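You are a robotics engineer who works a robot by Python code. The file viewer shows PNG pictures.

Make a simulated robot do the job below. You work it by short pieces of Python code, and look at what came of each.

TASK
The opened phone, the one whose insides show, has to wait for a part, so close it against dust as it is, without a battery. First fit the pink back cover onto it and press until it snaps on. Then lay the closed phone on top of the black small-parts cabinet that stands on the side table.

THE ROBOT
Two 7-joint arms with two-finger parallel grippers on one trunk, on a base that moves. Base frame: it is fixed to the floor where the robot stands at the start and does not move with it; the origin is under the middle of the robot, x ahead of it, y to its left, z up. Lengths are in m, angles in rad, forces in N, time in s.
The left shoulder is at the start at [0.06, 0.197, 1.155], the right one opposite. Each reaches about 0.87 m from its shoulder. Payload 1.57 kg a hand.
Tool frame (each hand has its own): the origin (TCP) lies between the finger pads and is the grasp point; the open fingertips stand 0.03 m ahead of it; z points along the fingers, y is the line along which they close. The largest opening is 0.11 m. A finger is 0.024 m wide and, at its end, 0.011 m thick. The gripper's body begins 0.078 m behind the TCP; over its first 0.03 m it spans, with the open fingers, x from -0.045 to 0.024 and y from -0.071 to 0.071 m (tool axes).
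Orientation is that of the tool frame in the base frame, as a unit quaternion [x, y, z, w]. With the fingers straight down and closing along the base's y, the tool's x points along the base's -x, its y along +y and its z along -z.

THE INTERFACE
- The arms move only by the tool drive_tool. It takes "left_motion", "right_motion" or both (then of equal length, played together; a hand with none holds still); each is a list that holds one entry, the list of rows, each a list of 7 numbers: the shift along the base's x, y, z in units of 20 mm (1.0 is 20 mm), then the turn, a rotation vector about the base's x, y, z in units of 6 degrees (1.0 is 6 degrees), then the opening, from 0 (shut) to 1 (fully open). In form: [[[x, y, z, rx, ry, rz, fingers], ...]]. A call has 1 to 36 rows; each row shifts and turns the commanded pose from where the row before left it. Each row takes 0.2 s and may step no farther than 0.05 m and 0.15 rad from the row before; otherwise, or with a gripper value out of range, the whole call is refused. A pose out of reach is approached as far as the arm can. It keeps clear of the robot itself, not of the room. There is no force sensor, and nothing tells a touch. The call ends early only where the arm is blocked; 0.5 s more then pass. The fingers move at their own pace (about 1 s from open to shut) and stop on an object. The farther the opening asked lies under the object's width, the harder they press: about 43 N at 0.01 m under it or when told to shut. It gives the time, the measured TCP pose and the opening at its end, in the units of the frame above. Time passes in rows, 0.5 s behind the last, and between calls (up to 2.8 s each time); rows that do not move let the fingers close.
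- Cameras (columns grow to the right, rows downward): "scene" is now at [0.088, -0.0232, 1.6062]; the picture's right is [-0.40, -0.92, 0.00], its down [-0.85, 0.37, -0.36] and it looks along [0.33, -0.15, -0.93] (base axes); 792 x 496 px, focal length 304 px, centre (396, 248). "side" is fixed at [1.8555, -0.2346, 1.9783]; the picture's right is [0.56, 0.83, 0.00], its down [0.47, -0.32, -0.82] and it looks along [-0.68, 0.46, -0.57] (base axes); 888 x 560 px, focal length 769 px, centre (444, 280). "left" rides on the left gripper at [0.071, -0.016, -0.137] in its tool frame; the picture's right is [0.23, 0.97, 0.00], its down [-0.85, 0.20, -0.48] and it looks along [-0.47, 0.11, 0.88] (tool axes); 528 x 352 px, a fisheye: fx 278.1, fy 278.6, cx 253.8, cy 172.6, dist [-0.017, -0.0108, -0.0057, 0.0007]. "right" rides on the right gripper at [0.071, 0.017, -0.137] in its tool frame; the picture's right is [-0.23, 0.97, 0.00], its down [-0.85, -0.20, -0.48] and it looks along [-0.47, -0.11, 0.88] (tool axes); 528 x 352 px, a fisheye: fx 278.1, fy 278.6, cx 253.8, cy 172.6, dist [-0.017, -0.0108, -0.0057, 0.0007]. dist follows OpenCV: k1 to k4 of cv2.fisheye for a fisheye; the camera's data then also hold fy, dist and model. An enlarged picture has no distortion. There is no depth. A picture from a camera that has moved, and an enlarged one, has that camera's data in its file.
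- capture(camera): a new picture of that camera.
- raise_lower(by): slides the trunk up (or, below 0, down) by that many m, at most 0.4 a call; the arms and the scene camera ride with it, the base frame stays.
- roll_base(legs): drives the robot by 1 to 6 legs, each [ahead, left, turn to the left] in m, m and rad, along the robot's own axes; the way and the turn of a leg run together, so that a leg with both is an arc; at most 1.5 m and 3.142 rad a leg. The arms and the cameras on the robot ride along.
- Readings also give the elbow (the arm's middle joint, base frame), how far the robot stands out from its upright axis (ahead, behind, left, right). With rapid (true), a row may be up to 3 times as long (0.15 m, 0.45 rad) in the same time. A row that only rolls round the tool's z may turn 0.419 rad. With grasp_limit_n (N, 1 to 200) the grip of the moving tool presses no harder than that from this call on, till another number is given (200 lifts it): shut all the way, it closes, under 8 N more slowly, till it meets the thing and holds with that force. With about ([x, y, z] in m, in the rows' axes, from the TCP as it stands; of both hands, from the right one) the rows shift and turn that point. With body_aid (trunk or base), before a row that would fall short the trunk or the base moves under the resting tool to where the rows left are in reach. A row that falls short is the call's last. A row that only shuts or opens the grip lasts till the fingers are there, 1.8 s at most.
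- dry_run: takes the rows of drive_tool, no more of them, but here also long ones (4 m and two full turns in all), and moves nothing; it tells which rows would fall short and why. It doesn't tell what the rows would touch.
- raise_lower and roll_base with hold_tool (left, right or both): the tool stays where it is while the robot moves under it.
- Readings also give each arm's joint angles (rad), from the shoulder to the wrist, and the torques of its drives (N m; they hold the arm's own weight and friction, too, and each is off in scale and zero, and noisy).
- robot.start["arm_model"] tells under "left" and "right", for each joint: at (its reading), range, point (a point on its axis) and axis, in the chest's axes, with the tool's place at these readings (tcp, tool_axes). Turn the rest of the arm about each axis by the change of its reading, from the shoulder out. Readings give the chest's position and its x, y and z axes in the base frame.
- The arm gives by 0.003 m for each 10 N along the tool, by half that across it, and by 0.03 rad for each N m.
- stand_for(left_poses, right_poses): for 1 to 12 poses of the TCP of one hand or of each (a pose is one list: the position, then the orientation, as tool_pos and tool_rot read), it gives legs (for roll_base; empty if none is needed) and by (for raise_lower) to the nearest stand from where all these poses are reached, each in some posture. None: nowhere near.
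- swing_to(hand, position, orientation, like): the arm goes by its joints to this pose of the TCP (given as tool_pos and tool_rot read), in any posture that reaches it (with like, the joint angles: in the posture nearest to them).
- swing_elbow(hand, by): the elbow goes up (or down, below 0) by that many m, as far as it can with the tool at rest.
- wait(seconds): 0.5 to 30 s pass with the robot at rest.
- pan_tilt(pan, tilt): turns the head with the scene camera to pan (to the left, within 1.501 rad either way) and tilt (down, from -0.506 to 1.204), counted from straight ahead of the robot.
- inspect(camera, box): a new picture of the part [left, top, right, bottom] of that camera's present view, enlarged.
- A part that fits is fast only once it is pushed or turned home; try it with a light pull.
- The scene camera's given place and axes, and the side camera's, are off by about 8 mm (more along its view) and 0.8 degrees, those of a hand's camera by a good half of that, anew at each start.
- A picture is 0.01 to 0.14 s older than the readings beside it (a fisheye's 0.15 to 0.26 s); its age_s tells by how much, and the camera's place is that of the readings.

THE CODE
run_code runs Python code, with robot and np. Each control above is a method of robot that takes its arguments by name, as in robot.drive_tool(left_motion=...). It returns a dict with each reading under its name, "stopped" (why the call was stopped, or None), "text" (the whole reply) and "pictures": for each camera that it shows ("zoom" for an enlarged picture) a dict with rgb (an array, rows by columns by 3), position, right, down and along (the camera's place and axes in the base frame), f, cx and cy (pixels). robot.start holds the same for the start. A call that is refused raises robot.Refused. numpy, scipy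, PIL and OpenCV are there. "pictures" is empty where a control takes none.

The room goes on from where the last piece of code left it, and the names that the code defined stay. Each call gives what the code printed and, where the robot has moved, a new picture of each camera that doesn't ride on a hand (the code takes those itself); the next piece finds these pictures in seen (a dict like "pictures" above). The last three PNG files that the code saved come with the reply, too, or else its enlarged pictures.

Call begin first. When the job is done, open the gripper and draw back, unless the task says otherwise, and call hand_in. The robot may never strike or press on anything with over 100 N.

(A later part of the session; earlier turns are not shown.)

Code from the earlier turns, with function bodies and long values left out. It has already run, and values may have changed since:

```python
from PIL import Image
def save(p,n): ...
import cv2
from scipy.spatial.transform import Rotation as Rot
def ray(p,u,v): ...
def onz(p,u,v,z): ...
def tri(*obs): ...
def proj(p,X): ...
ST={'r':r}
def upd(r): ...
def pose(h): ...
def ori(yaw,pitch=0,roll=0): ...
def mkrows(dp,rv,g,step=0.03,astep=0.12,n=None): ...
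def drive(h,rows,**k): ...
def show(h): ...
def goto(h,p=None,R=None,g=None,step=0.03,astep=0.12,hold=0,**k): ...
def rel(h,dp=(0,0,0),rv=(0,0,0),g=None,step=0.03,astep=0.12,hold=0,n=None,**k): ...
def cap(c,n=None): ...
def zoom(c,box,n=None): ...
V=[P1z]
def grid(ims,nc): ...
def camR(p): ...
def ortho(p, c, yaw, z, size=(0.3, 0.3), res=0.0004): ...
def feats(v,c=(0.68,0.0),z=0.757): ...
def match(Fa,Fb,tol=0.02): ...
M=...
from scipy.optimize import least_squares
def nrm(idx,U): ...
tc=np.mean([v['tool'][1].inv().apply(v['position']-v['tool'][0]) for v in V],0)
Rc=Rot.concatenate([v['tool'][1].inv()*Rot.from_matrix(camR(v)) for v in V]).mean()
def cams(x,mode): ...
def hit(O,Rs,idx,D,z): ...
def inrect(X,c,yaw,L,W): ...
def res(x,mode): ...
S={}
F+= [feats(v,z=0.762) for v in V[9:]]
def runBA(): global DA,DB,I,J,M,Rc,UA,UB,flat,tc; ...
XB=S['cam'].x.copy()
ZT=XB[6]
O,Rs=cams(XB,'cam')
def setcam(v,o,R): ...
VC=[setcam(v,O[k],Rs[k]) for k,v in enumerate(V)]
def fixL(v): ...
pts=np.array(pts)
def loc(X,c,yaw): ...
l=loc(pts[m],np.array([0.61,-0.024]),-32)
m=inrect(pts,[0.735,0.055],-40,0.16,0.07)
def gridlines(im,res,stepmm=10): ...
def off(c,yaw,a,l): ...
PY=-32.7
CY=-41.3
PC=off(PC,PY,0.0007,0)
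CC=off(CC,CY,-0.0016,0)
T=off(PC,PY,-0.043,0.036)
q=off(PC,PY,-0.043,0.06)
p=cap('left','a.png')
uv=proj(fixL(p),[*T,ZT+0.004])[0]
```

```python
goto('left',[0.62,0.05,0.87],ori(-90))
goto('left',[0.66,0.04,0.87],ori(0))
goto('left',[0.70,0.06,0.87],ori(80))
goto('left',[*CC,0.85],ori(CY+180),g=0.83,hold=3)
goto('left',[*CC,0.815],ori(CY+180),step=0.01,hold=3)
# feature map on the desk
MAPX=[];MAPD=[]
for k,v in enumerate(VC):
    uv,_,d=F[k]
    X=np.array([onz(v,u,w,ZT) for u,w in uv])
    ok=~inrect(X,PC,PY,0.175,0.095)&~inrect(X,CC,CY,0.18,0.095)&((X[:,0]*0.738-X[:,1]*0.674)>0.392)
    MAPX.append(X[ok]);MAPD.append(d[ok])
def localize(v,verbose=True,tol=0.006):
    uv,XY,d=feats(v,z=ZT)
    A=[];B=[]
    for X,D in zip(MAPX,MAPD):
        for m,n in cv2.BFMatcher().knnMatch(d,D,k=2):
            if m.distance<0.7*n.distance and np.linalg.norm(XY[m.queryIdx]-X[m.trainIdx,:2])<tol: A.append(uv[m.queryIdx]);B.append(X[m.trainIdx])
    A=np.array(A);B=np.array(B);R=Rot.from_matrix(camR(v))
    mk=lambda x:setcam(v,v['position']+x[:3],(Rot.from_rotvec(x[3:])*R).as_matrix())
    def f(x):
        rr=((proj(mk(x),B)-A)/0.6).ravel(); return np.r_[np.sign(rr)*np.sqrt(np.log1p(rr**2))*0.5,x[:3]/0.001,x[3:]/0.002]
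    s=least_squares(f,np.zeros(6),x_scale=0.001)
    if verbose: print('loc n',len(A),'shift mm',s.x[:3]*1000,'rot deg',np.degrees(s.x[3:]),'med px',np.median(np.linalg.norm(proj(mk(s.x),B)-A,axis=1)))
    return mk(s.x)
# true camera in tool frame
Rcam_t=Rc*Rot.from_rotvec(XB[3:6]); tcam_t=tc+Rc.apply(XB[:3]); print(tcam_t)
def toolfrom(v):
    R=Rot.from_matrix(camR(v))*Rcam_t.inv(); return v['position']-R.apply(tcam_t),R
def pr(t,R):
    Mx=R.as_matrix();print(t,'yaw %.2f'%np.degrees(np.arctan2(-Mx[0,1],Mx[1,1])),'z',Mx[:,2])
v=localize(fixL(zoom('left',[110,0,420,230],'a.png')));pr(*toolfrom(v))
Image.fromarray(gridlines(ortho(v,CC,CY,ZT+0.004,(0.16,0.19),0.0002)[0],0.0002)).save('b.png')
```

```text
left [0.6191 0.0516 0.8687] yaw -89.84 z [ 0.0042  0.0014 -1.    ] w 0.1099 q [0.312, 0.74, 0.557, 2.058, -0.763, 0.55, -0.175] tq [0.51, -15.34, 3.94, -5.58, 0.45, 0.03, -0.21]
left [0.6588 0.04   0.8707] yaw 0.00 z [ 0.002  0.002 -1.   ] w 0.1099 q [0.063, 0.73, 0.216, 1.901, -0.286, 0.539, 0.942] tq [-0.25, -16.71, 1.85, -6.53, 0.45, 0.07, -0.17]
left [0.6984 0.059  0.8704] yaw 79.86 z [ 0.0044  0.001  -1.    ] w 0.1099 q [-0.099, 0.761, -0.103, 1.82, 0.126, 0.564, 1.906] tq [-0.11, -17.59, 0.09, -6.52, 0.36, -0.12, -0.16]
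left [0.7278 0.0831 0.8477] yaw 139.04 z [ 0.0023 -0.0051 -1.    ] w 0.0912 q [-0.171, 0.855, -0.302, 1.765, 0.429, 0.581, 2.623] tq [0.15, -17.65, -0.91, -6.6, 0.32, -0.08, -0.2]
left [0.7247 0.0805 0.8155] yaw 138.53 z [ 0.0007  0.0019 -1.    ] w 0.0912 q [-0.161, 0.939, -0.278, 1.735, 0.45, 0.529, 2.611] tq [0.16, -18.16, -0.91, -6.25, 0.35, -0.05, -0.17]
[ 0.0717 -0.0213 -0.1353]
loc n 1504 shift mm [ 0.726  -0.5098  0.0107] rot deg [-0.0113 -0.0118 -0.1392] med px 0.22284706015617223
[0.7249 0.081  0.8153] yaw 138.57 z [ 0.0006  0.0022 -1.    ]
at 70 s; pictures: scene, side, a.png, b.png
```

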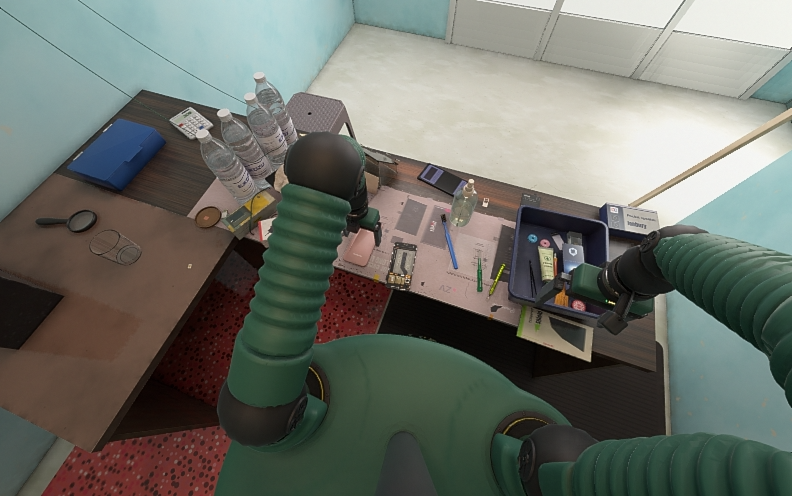

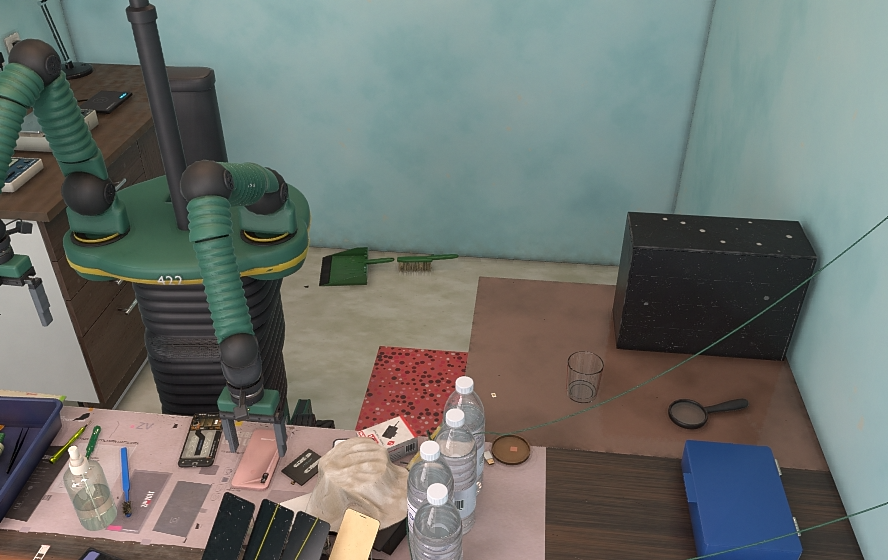

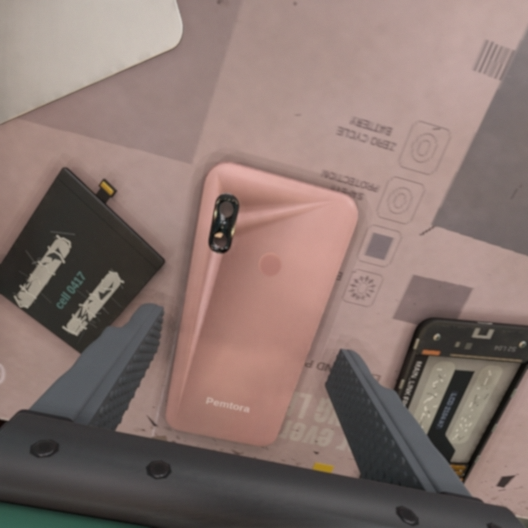

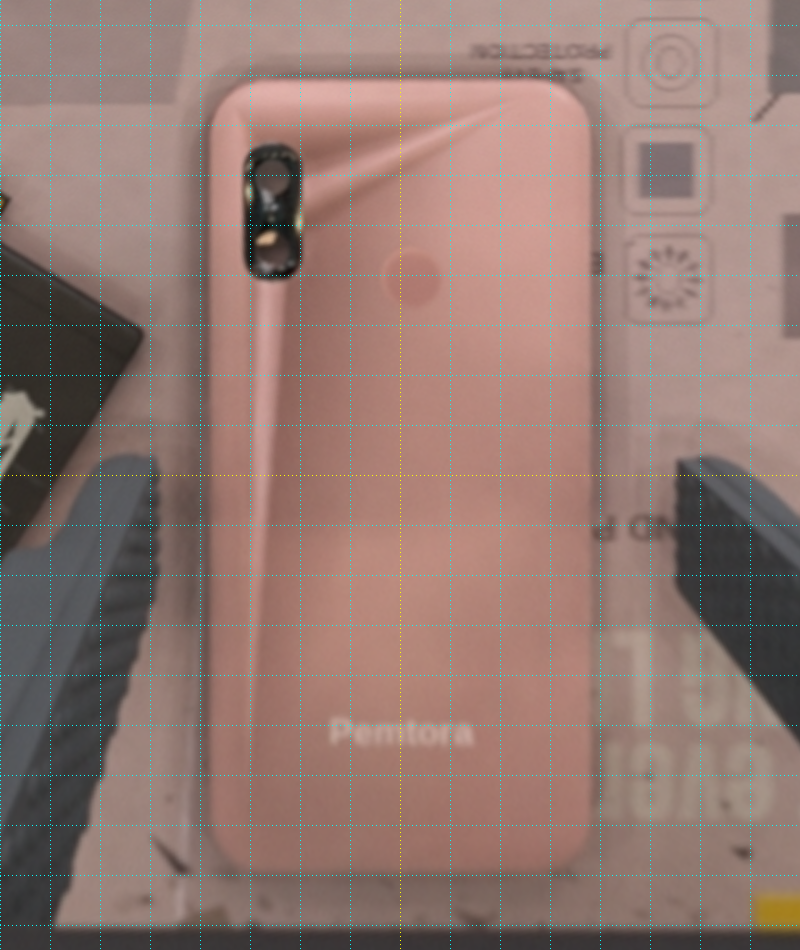

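```python
def intool(v):
    return setcam(v,tcam_t,Rcam_t.as_matrix())
def tview(v,zt,size=(0.14,0.06),res=0.0001):
    # tool-frame plane z=zt ; image up=+x tool, right=+y tool
    W,H=int(size[0]/res),int(size[1]/res)
    jj,ii=np.meshgrid(np.arange(W),np.arange(H))
    X=np.stack([-(ii-H/2)*res,(jj-W/2)*res,np.full((H,W),zt)],2)
    uv=proj(intool(v),X.reshape(-1,3)).reshape(H,W,2).astype(np.float32)
    return cv2.remap(v['rgb'],uv[...,0]-0.5,uv[...,1]-0.5,cv2.INTER_CUBIC)
va=zoom('left',[160,90,370,220])
rel('left',g=0.3,hold=2);wb=ST['r']['left_grip_width']
vb=zoom('left',[160,90,370,220])
rel('left',g=0.79,hold=2)
Image.fromarray(grid([gridlines(tview(x,0.03,(0.14,0.04)),0.0001) for x in (V[8],va,vb)],1)).save('a.png')
```

```text
left [0.7244 0.0804 0.8156] yaw 138.53 z [-0.003   0.0033 -1.    ] w 0.0327 q [-0.162, 0.939, -0.279, 1.735, 0.45, 0.532, 2.613] tq [0.1, -17.81, -0.87, -6.35, 0.4, -0.02, -0.2]
left [0.7235 0.0811 0.8153] yaw 138.53 z [-0.0049  0.004  -1.    ] w 0.0871 q [-0.164, 0.939, -0.281, 1.733, 0.449, 0.534, 2.613] tq [0.1, -17.86, -0.97, -6.3, 0.39, -0.04, -0.18]
at 72 s; pictures: scene, side, a.png
```

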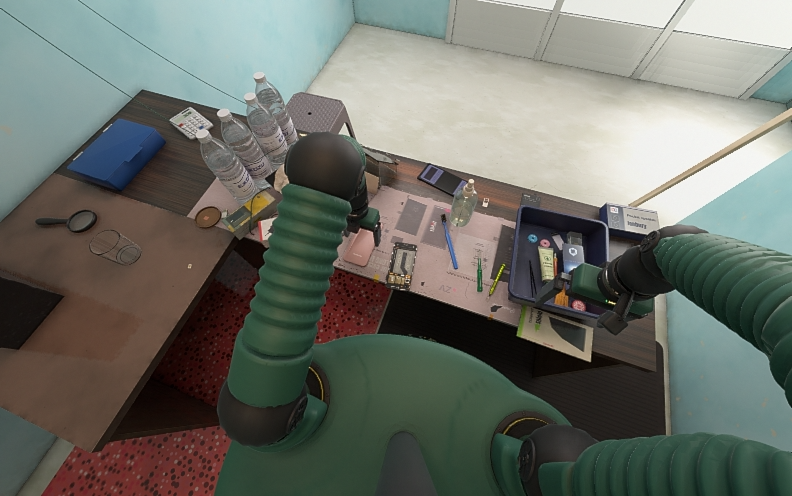

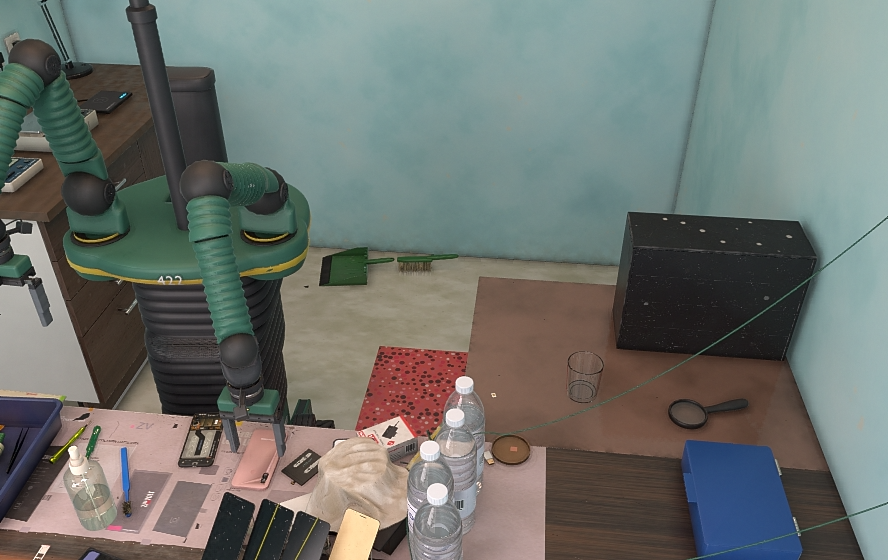

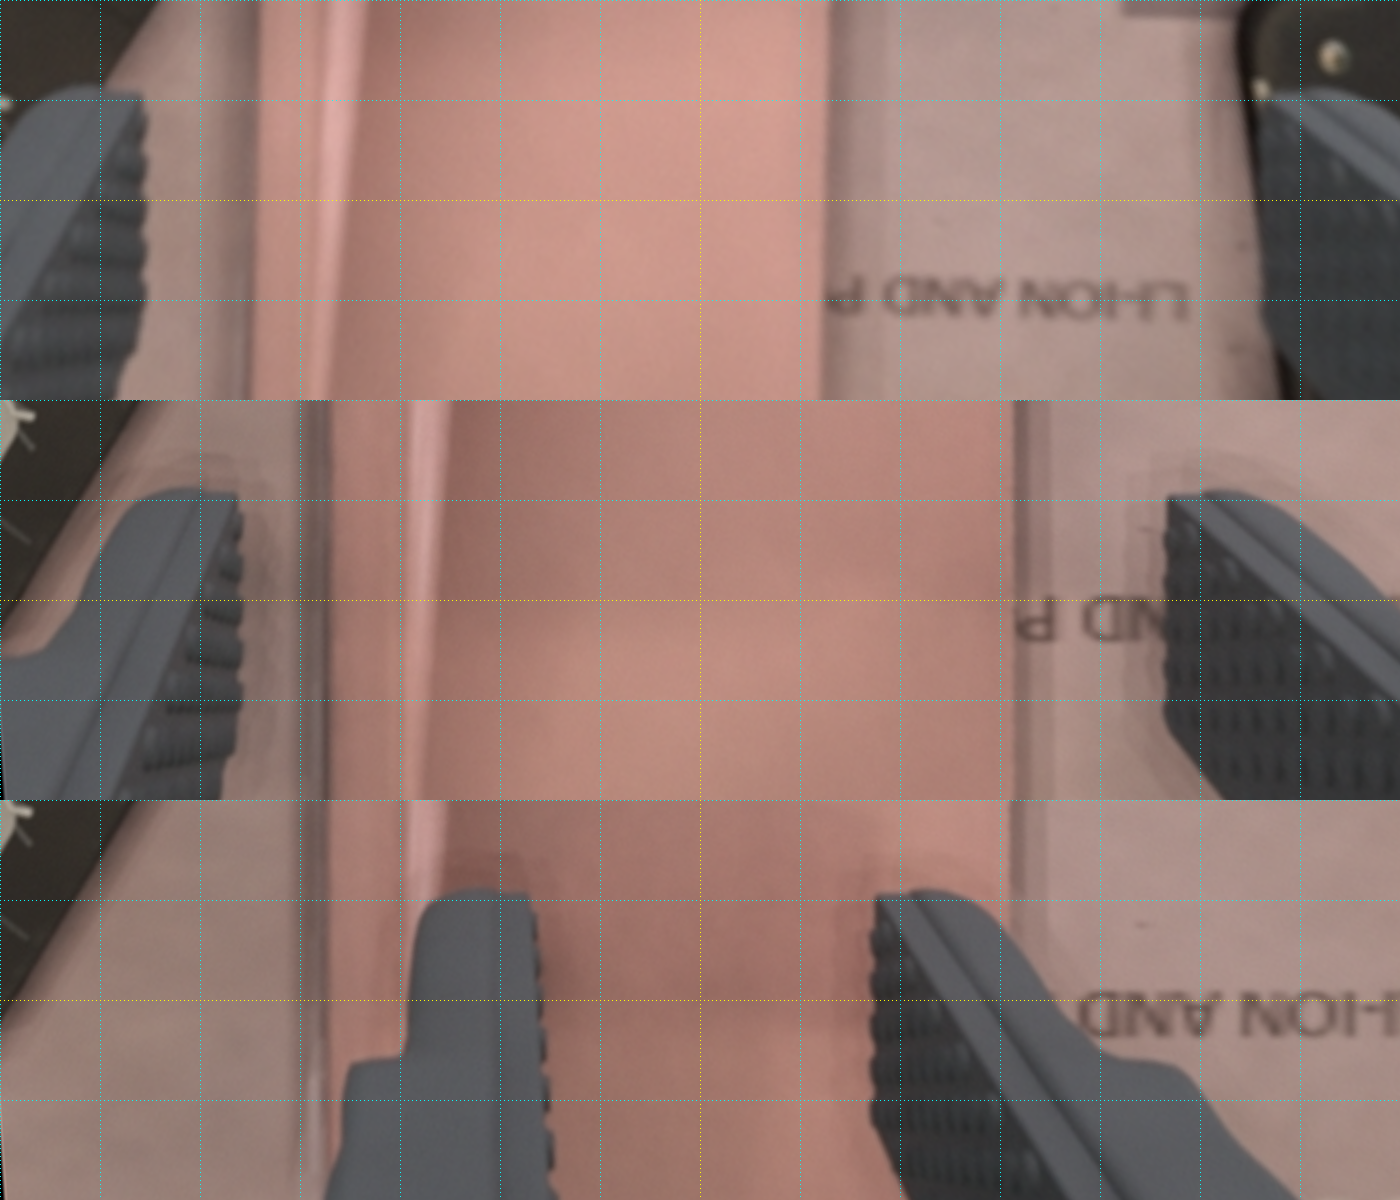

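```python
def vloc(n=None,box=[110,0,420,230]):
    v=localize(fixL(zoom('left',box,n)),verbose=False);t,R=toolfrom(v);print('  vis',end=' ');pr(t,R);return v,t,R
def vgo(p,R,t0,Rv,step=0.005,hold=2,**k):
    return rel('left',np.array(p)-t0,np.degrees((R*Rv.inv()).as_rotvec()),step=step,hold=hold,**k)
v,t,Rv=vloc()
vgo([*CC,0.802],ori(CY+180),t,Rv)
v,t,Rv=vloc()
vgo([*CC,0.7935],ori(CY+180),t,Rv,step=0.003)
v,t,Rv=vloc('a.png')
zoom('side',[215,410,305,490],'b.png');
```

```text
vis [0.7242 0.0812 0.8156] yaw 138.56 z [-0.0022  0.0051 -1.    ]
left [0.7261 0.0815 0.8011] yaw 138.53 z [-0.0049  0.004  -1.    ] w 0.0871 q [-0.154, 0.977, -0.271, 1.712, 0.459, 0.518, 2.606] tq [0.07, -17.69, -0.9, -6.42, 0.37, 0.0, -0.13]
  vis [0.7256 0.0818 0.8027] yaw 138.56 z [-0.0032  0.0046 -1.    ]
left [0.7256 0.0793 0.7929] yaw 138.63 z [ 0.0005 -0.0045 -1.    ] w 0.0871 q [-0.141, 0.993, -0.255, 1.712, 0.471, 0.492, 2.592] tq [0.14, -18.13, -0.86, -6.06, 0.41, -0.08, -0.19]
  vis [0.7255 0.0799 0.7939] yaw 138.55 z [ 0.0008 -0.0068 -1.    ]
at 75 s; pictures: scene, side, a.png, b.png
```

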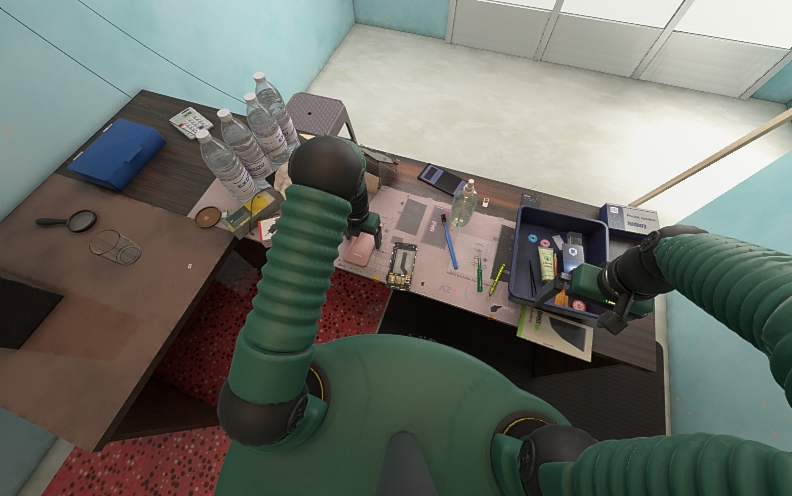

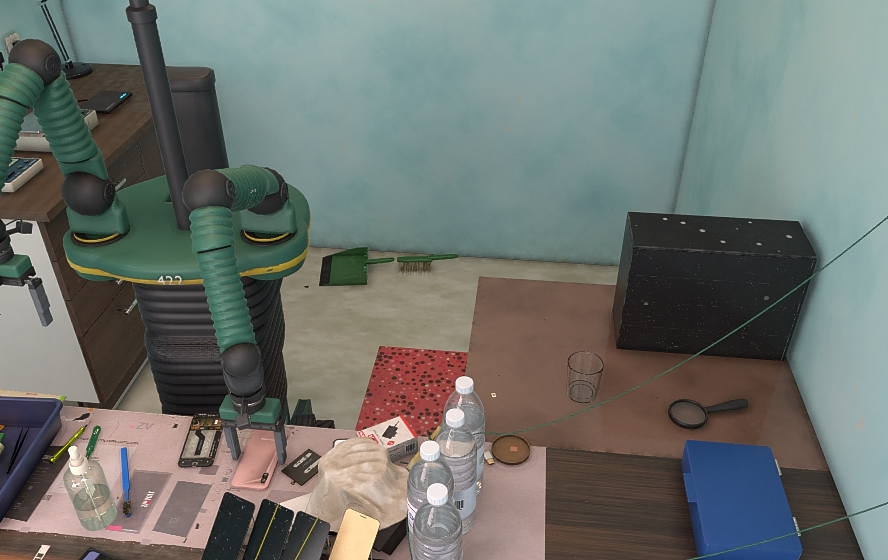

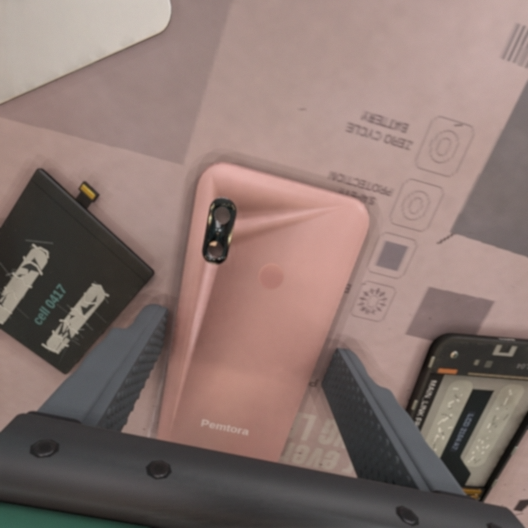

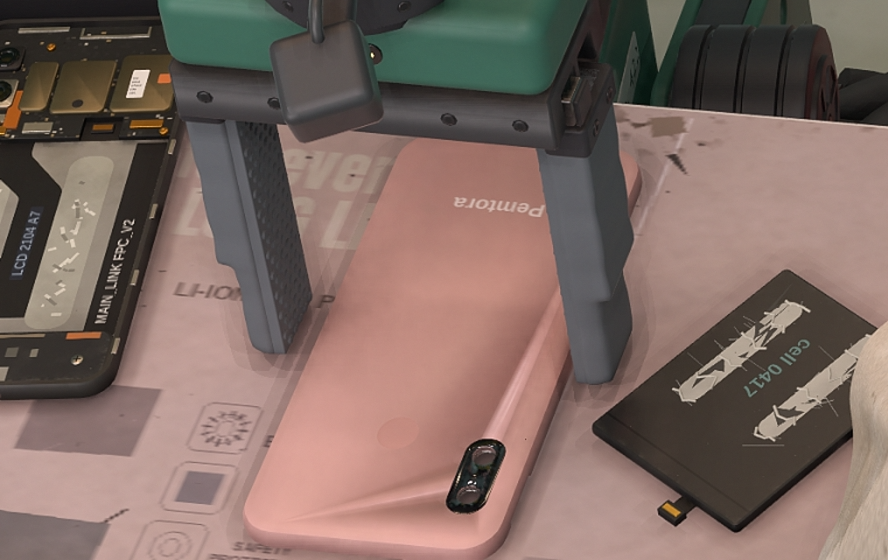

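```python
rel('left',[0,0.001,-0.0007],[0.2,0,0],hold=2)
v,t,Rv=vloc()
rel('left',g=0.0,hold=4,grasp_limit_n=15)
v,t,Rv=vloc('a.png'); vG=v
Image.fromarray(gridlines(ortho(v,CC,CY,ZT+0.005,(0.12,0.19),0.0002)[0],0.0002)).save('b.png')
```

```text
left [0.7239 0.0812 0.7918] yaw 138.63 z [ 0.0005 -0.0045 -1.    ] w 0.0871 q [-0.138, 0.993, -0.253, 1.714, 0.471, 0.489, 2.588] tq [-0.22, -18.28, -1.14, -6.42, 0.34, 0.05, -0.14]
  vis [0.7248 0.0819 0.7923] yaw 138.57 z [ 0.0005 -0.007  -1.    ]
left [0.7244 0.081  0.792 ] yaw 138.63 z [ 0.0005 -0.0045 -1.    ] w 0.0766 q [-0.138, 0.997, -0.255, 1.709, 0.471, 0.494, 2.588] tq [0.13, -17.56, -0.82, -5.78, 0.34, 0.03, -0.18]
  vis [0.7257 0.081  0.793 ] yaw 138.56 z [-0.0013 -0.0053 -1.    ]
at 77 s; pictures: scene, side, a.png, b.png
```

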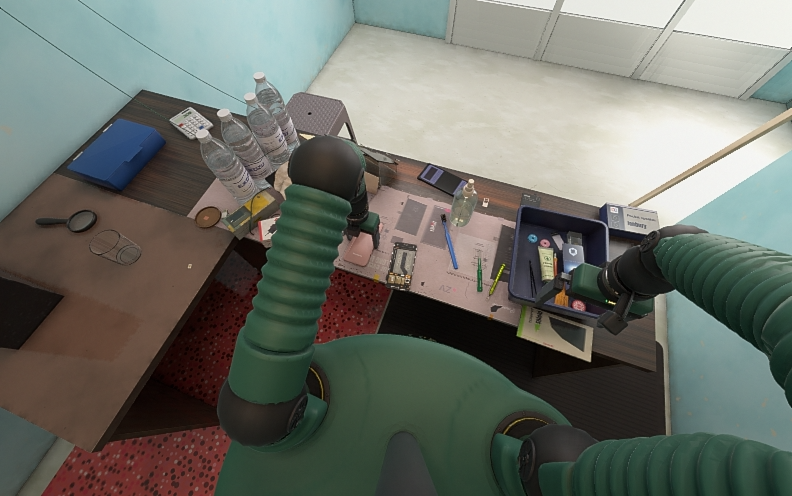

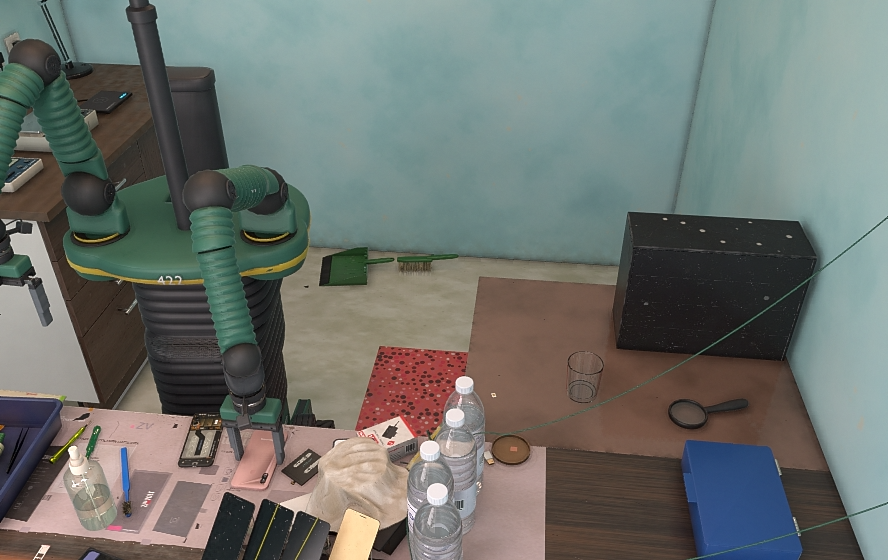

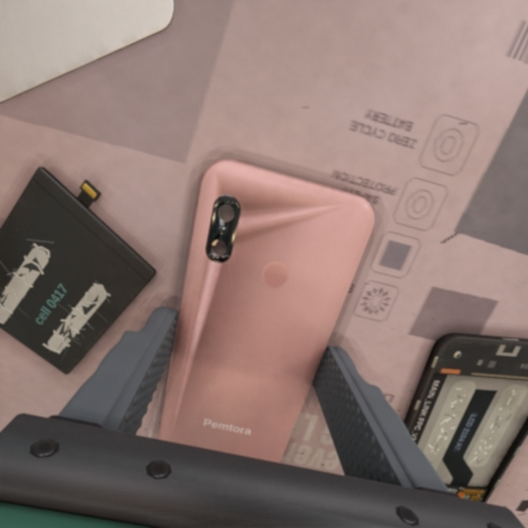

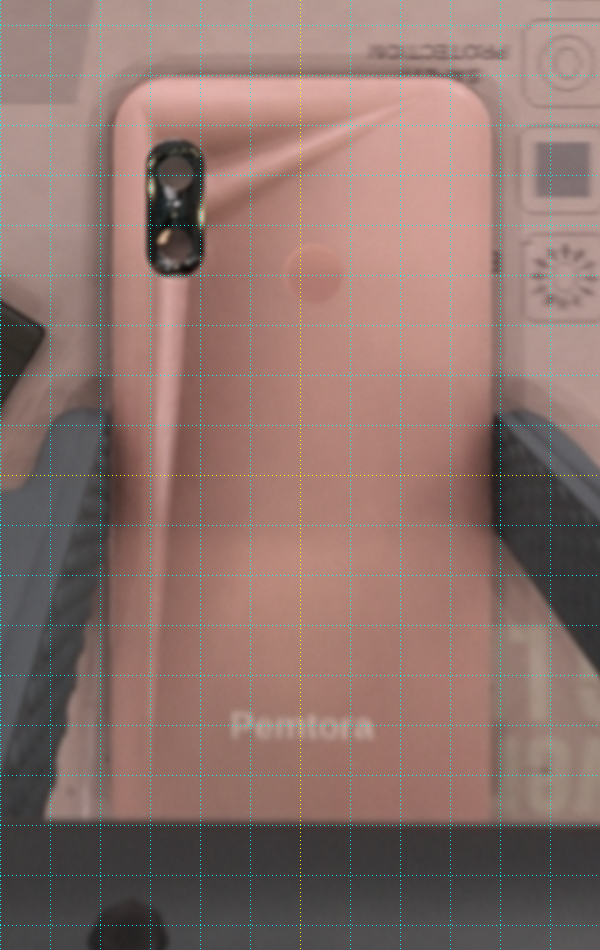

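```python
tG,RG=t,Rv
cov_w=np.array([*off(CC,CY,0.0007,-0.0005),ZT]); Rcov_w=Rot.from_euler('z',CY-0.05,degrees=True)
cov_t=RG.inv().apply(cov_w-tG); Rcov_t=RG.inv()*Rcov_w; print(cov_t,Rcov_t.as_matrix())
rel('left',[0,0,0.012],step=0.004)
rel('left',[0,0,0.045],step=0.015,hold=1)
v1=zoom('left',[110,0,420,230])
goto('left',[0.67,0.04,0.855],ori(53),step=0.02,astep=0.1)
goto('left',[*PC,0.85],ori(PY),step=0.02,astep=0.1,hold=3)
v,t,Rv=vloc('a.png')
Image.fromarray(grid([gridlines(tview(x,0.026,(0.1,0.18),0.0002),0.0002) for x in (vG,v1,v)],3)).save('b.png')
```

```text
[-0.0001  0.0003  0.0312] [[ 1.     -0.0016  0.0025]
 [-0.0016 -1.      0.0048]
 [ 0.0025 -0.0048 -1.    ]]
left [0.7248 0.0817 0.8045] yaw 138.53 z [-0.0007 -0.0019 -1.    ] w 0.0766 q [-0.148, 0.967, -0.267, 1.724, 0.468, 0.51, 2.594] tq [-0.27, -17.92, -0.99, -6.16, 0.33, 0.05, -0.13]
left [0.723  0.0806 0.8495] yaw 138.42 z [-0.0007 -0.0019 -1.    ] w 0.0771 q [-0.19, 0.853, -0.316, 1.766, 0.442, 0.59, 2.616] tq [-0.23, -16.88, -1.31, -6.64, 0.31, 0.04, -0.14]
left [0.6719 0.0409 0.8558] yaw 53.23 z [ 0.0045 -0.0089 -0.9999] w 0.0108 q [-0.077, 0.771, 0.014, 1.864, -0.014, 0.499, 1.625] tq [0.55, -16.54, 1.07, -6.36, 0.35, -0.1, -0.22]
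left [0.6059 0.0007 0.8483] yaw -32.63 z [ 0.0017  0.0058 -1.    ] w 0.0 q [0.0, 0.784, 0.33, 1.937, -0.508, 0.503, 0.717] tq [0.13, -16.58, 2.71, -6.12, 0.42, -0.01, -0.15]
  vis [0.6054 0.0027 0.8495] yaw -32.64 z [ 0.0015  0.0046 -1.    ]
at 88 s; pictures: scene, side, a.png, b.png
```

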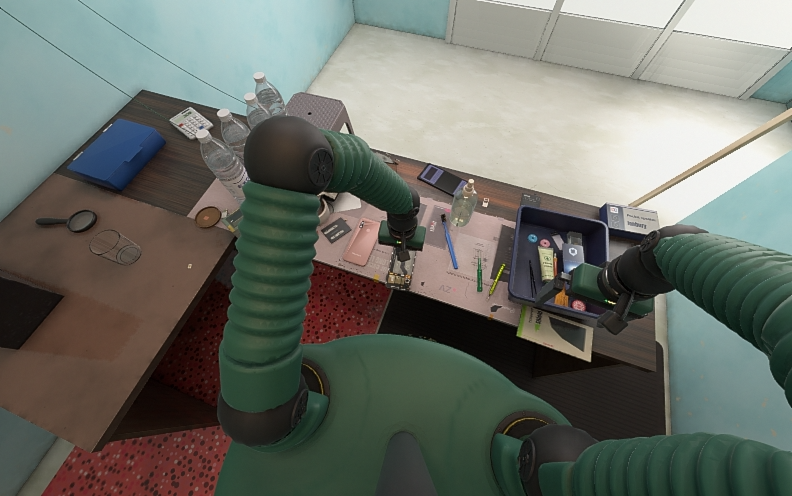

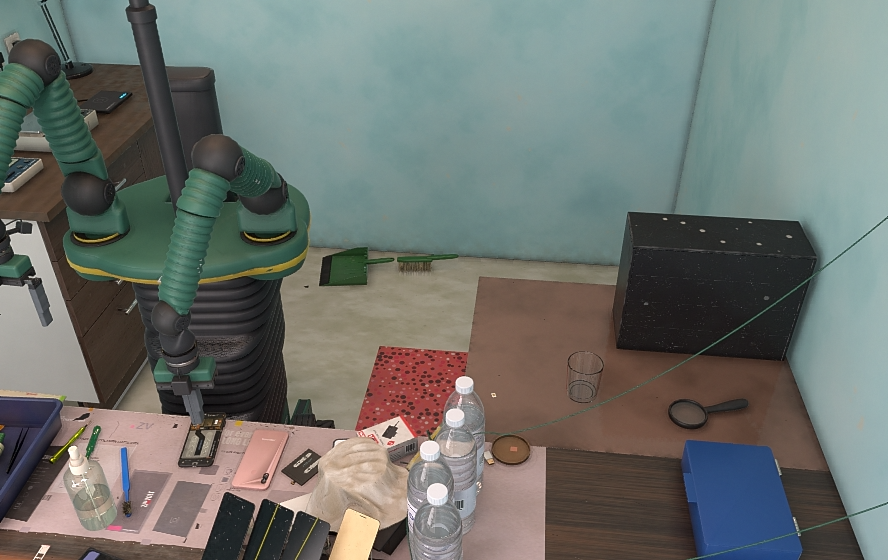

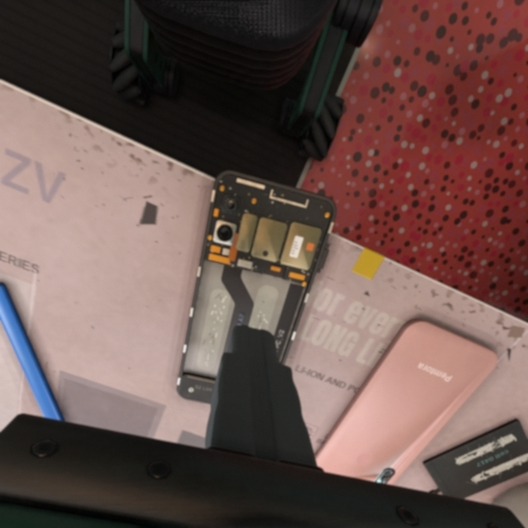

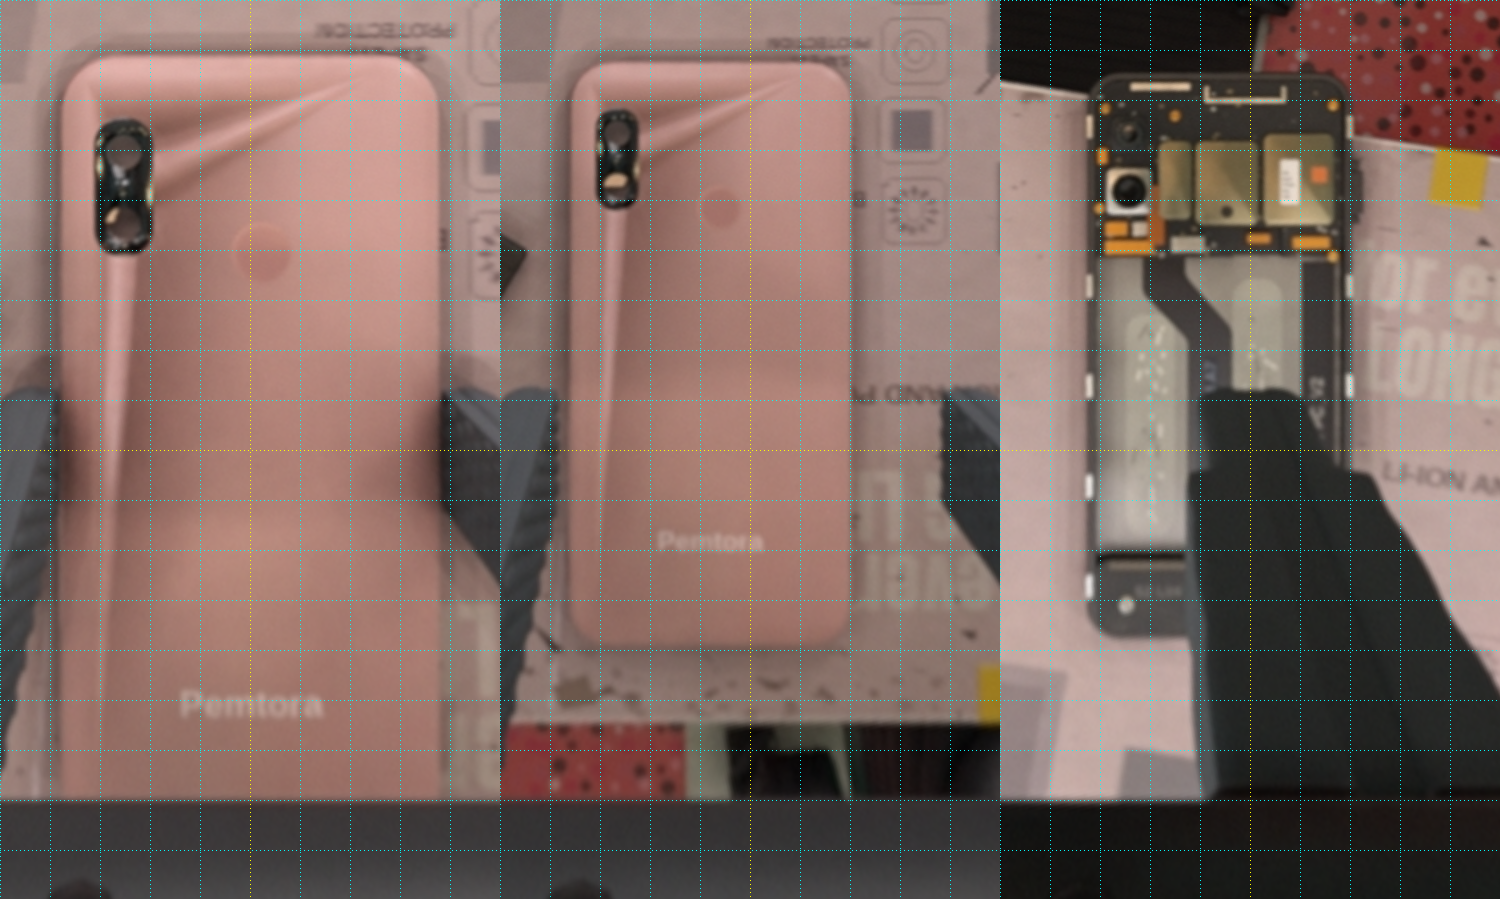

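```python
goto('left',[0.66,0.04,0.86],ori(53),g=0.79,grasp_limit_n=200)
goto('left',[*CC,0.84],ori(CY+180),hold=2)
goto('left',[*CC,0.812],ori(CY+180),step=0.01,hold=3)
v,t,Rv=vloc('a.png')
Image.fromarray(gridlines(ortho(v,CC,CY,ZT+0.005,(0.14,0.19),0.0002)[0],0.0002)).save('b.png')
```

```text
left [0.6589 0.0415 0.8612] yaw 52.98 z [ 0.0009  0.0027 -1.    ] w 0.0869 q [-0.094, 0.74, 0.019, 1.904, -0.035, 0.494, 1.66] tq [-0.21, -16.6, 0.87, -6.43, 0.38, -0.11, -0.14]
left [0.7265 0.0813 0.8391] yaw 138.78 z [ 0. -0. -1.] w 0.0869 q [-0.18, 0.883, -0.309, 1.749, 0.443, 0.579, 2.618] tq [-0.29, -17.21, -1.3, -6.8, 0.32, -0.01, -0.15]
left [0.7243 0.082  0.8128] yaw 138.78 z [-0.0037  0.0014 -1.    ] w 0.0869 q [-0.161, 0.948, -0.283, 1.731, 0.466, 0.527, 2.599] tq [0.02, -18.42, -0.96, -6.14, 0.38, -0.04, -0.18]
  vis [0.7254 0.0818 0.8128] yaw 138.68 z [-0.0006  0.0016 -1.    ]
at 95 s; pictures: scene, side, a.png, b.png
```

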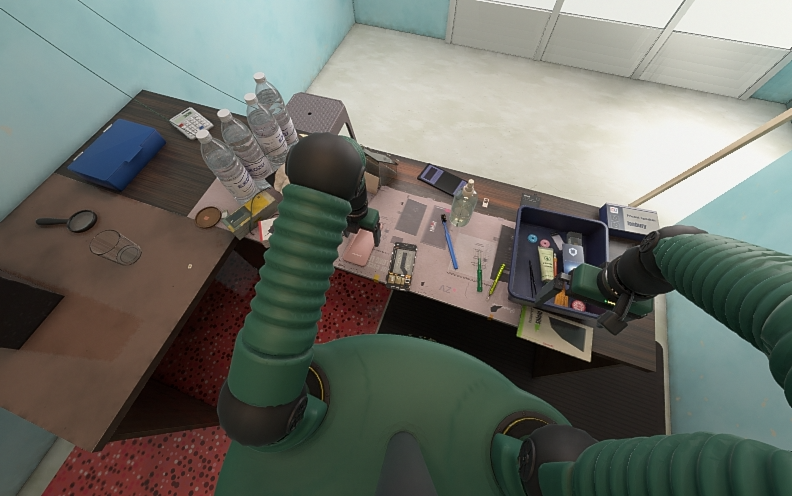

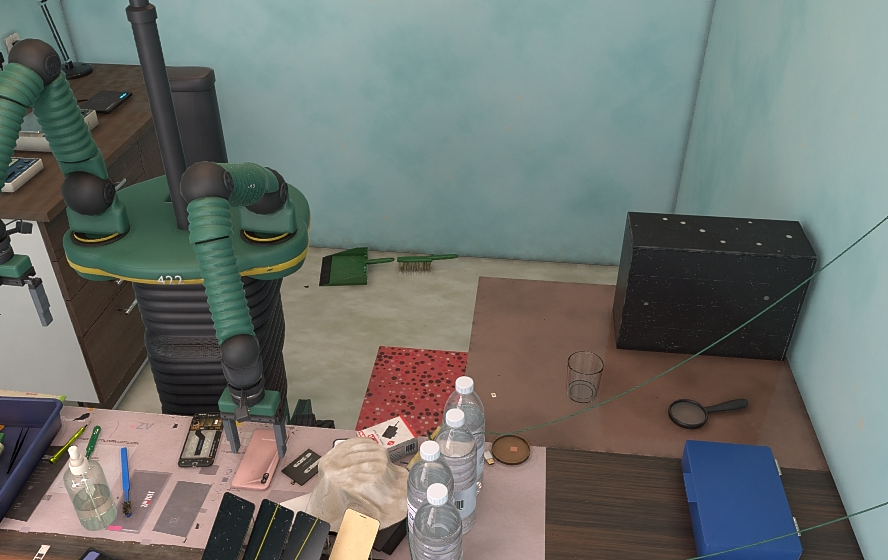

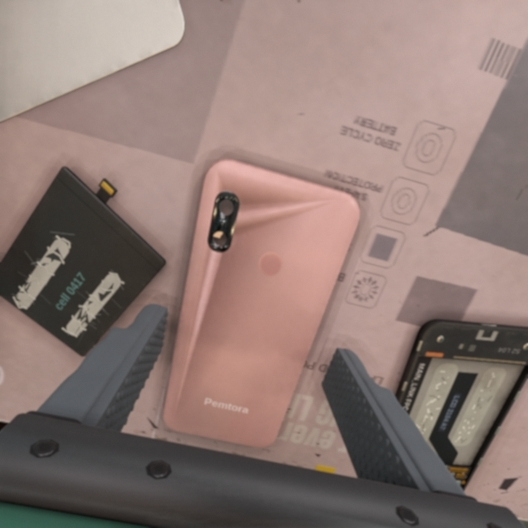

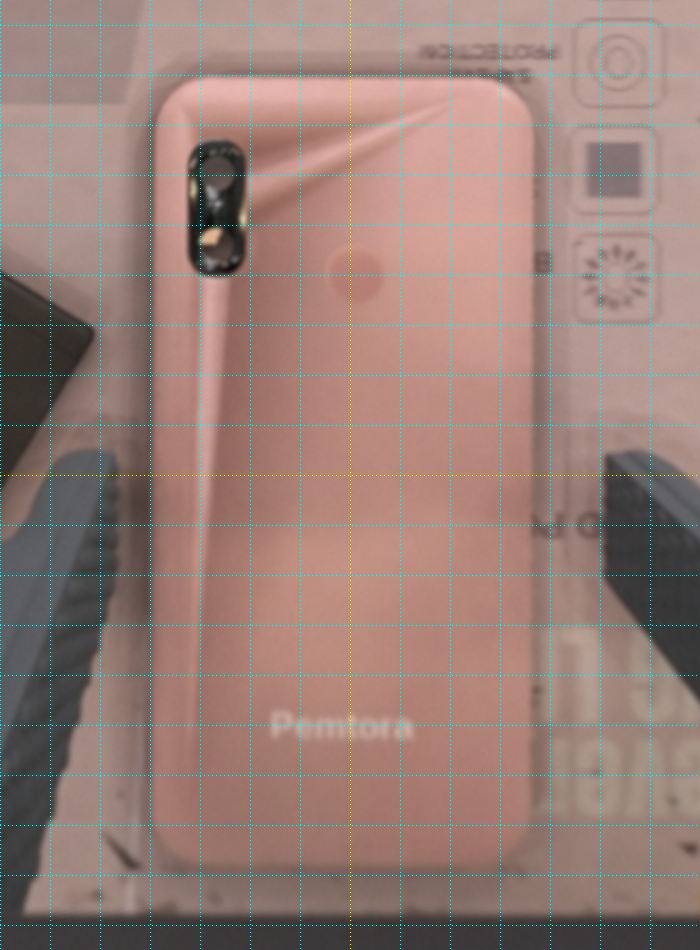

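```python
CC=off(CC,CY,0.0007,0.0014);CY-=0.2
vgo([*CC,0.800],ori(CY+180),t,Rv)
v,t,Rv=vloc()
vgo([*CC,0.7935],ori(CY+180),t,Rv,step=0.003)
v,t,Rv=vloc()
rel('left',g=0.078/0.11,hold=1)
rel('left',g=0.070/0.11,hold=3)
v,t,Rv=vloc(); vG,tG,RG=v,t,Rv
Image.fromarray(gridlines(ortho(v,CC,CY,ZT+0.005,(0.12,0.19),0.0002)[0],0.0002)).save('b.png')
rel('left',[0,0,0.008],step=0.002,hold=2)
v1,t,Rv=vloc()
Image.fromarray(grid([gridlines(tview(x,0.026,(0.1,0.18),0.0002),0.0002) for x in (vG,v1)],2)).save('a.png')
zoom('side',[215,410,305,490],'c.png');
```

```text
left [0.7256 0.082  0.8005] yaw 138.78 z [-0.0037  0.0014 -1.    ] w 0.0869 q [-0.152, 0.981, -0.272, 1.717, 0.475, 0.508, 2.59] tq [0.17, -18.51, -0.81, -5.94, 0.42, -0.11, -0.21]
  vis [0.7259 0.0821 0.8   ] yaw 138.69 z [-0.0014  0.0019 -1.    ]
left [0.7268 0.0825 0.7942] yaw 138.16 z [ 0.0056 -0.0021 -1.    ] w 0.0869 q [-0.145, 0.993, -0.262, 1.717, 0.478, 0.485, 2.576] tq [0.0, -18.49, -0.95, -5.96, 0.35, -0.08, -0.16]
  vis [0.7262 0.0828 0.7942] yaw 138.14 z [ 0.0053 -0.0023 -1.    ]
left [0.7264 0.0823 0.7939] yaw 138.16 z [ 0.0056 -0.0021 -1.    ] w 0.078 q [-0.147, 0.995, -0.264, 1.717, 0.478, 0.487, 2.576] tq [0.09, -18.16, -0.76, -6.03, 0.38, -0.05, -0.17]
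left [0.727  0.0824 0.7942] yaw 138.16 z [ 0.0037 -0.0014 -1.    ] w 0.0764 q [-0.148, 0.995, -0.265, 1.712, 0.478, 0.49, 2.58] tq [0.18, -18.32, -0.82, -6.23, 0.39, -0.05, -0.18]
  vis [0.7266 0.0819 0.7943] yaw 138.16 z [ 0.0041 -0.0012 -1.    ]
left [0.7262 0.0821 0.8019] yaw 138.16 z [ 0.0037 -0.0014 -1.    ] w 0.0764 q [-0.154, 0.976, -0.272, 1.723, 0.475, 0.503, 2.581] tq [0.13, -17.96, -0.87, -6.47, 0.39, 0.03, -0.17]
  vis [0.7268 0.0824 0.802 ] yaw 138.15 z [ 0.0048  0.0001 -1.    ]
at 101 s; pictures: scene, side, b.png, a.png, c.png
```

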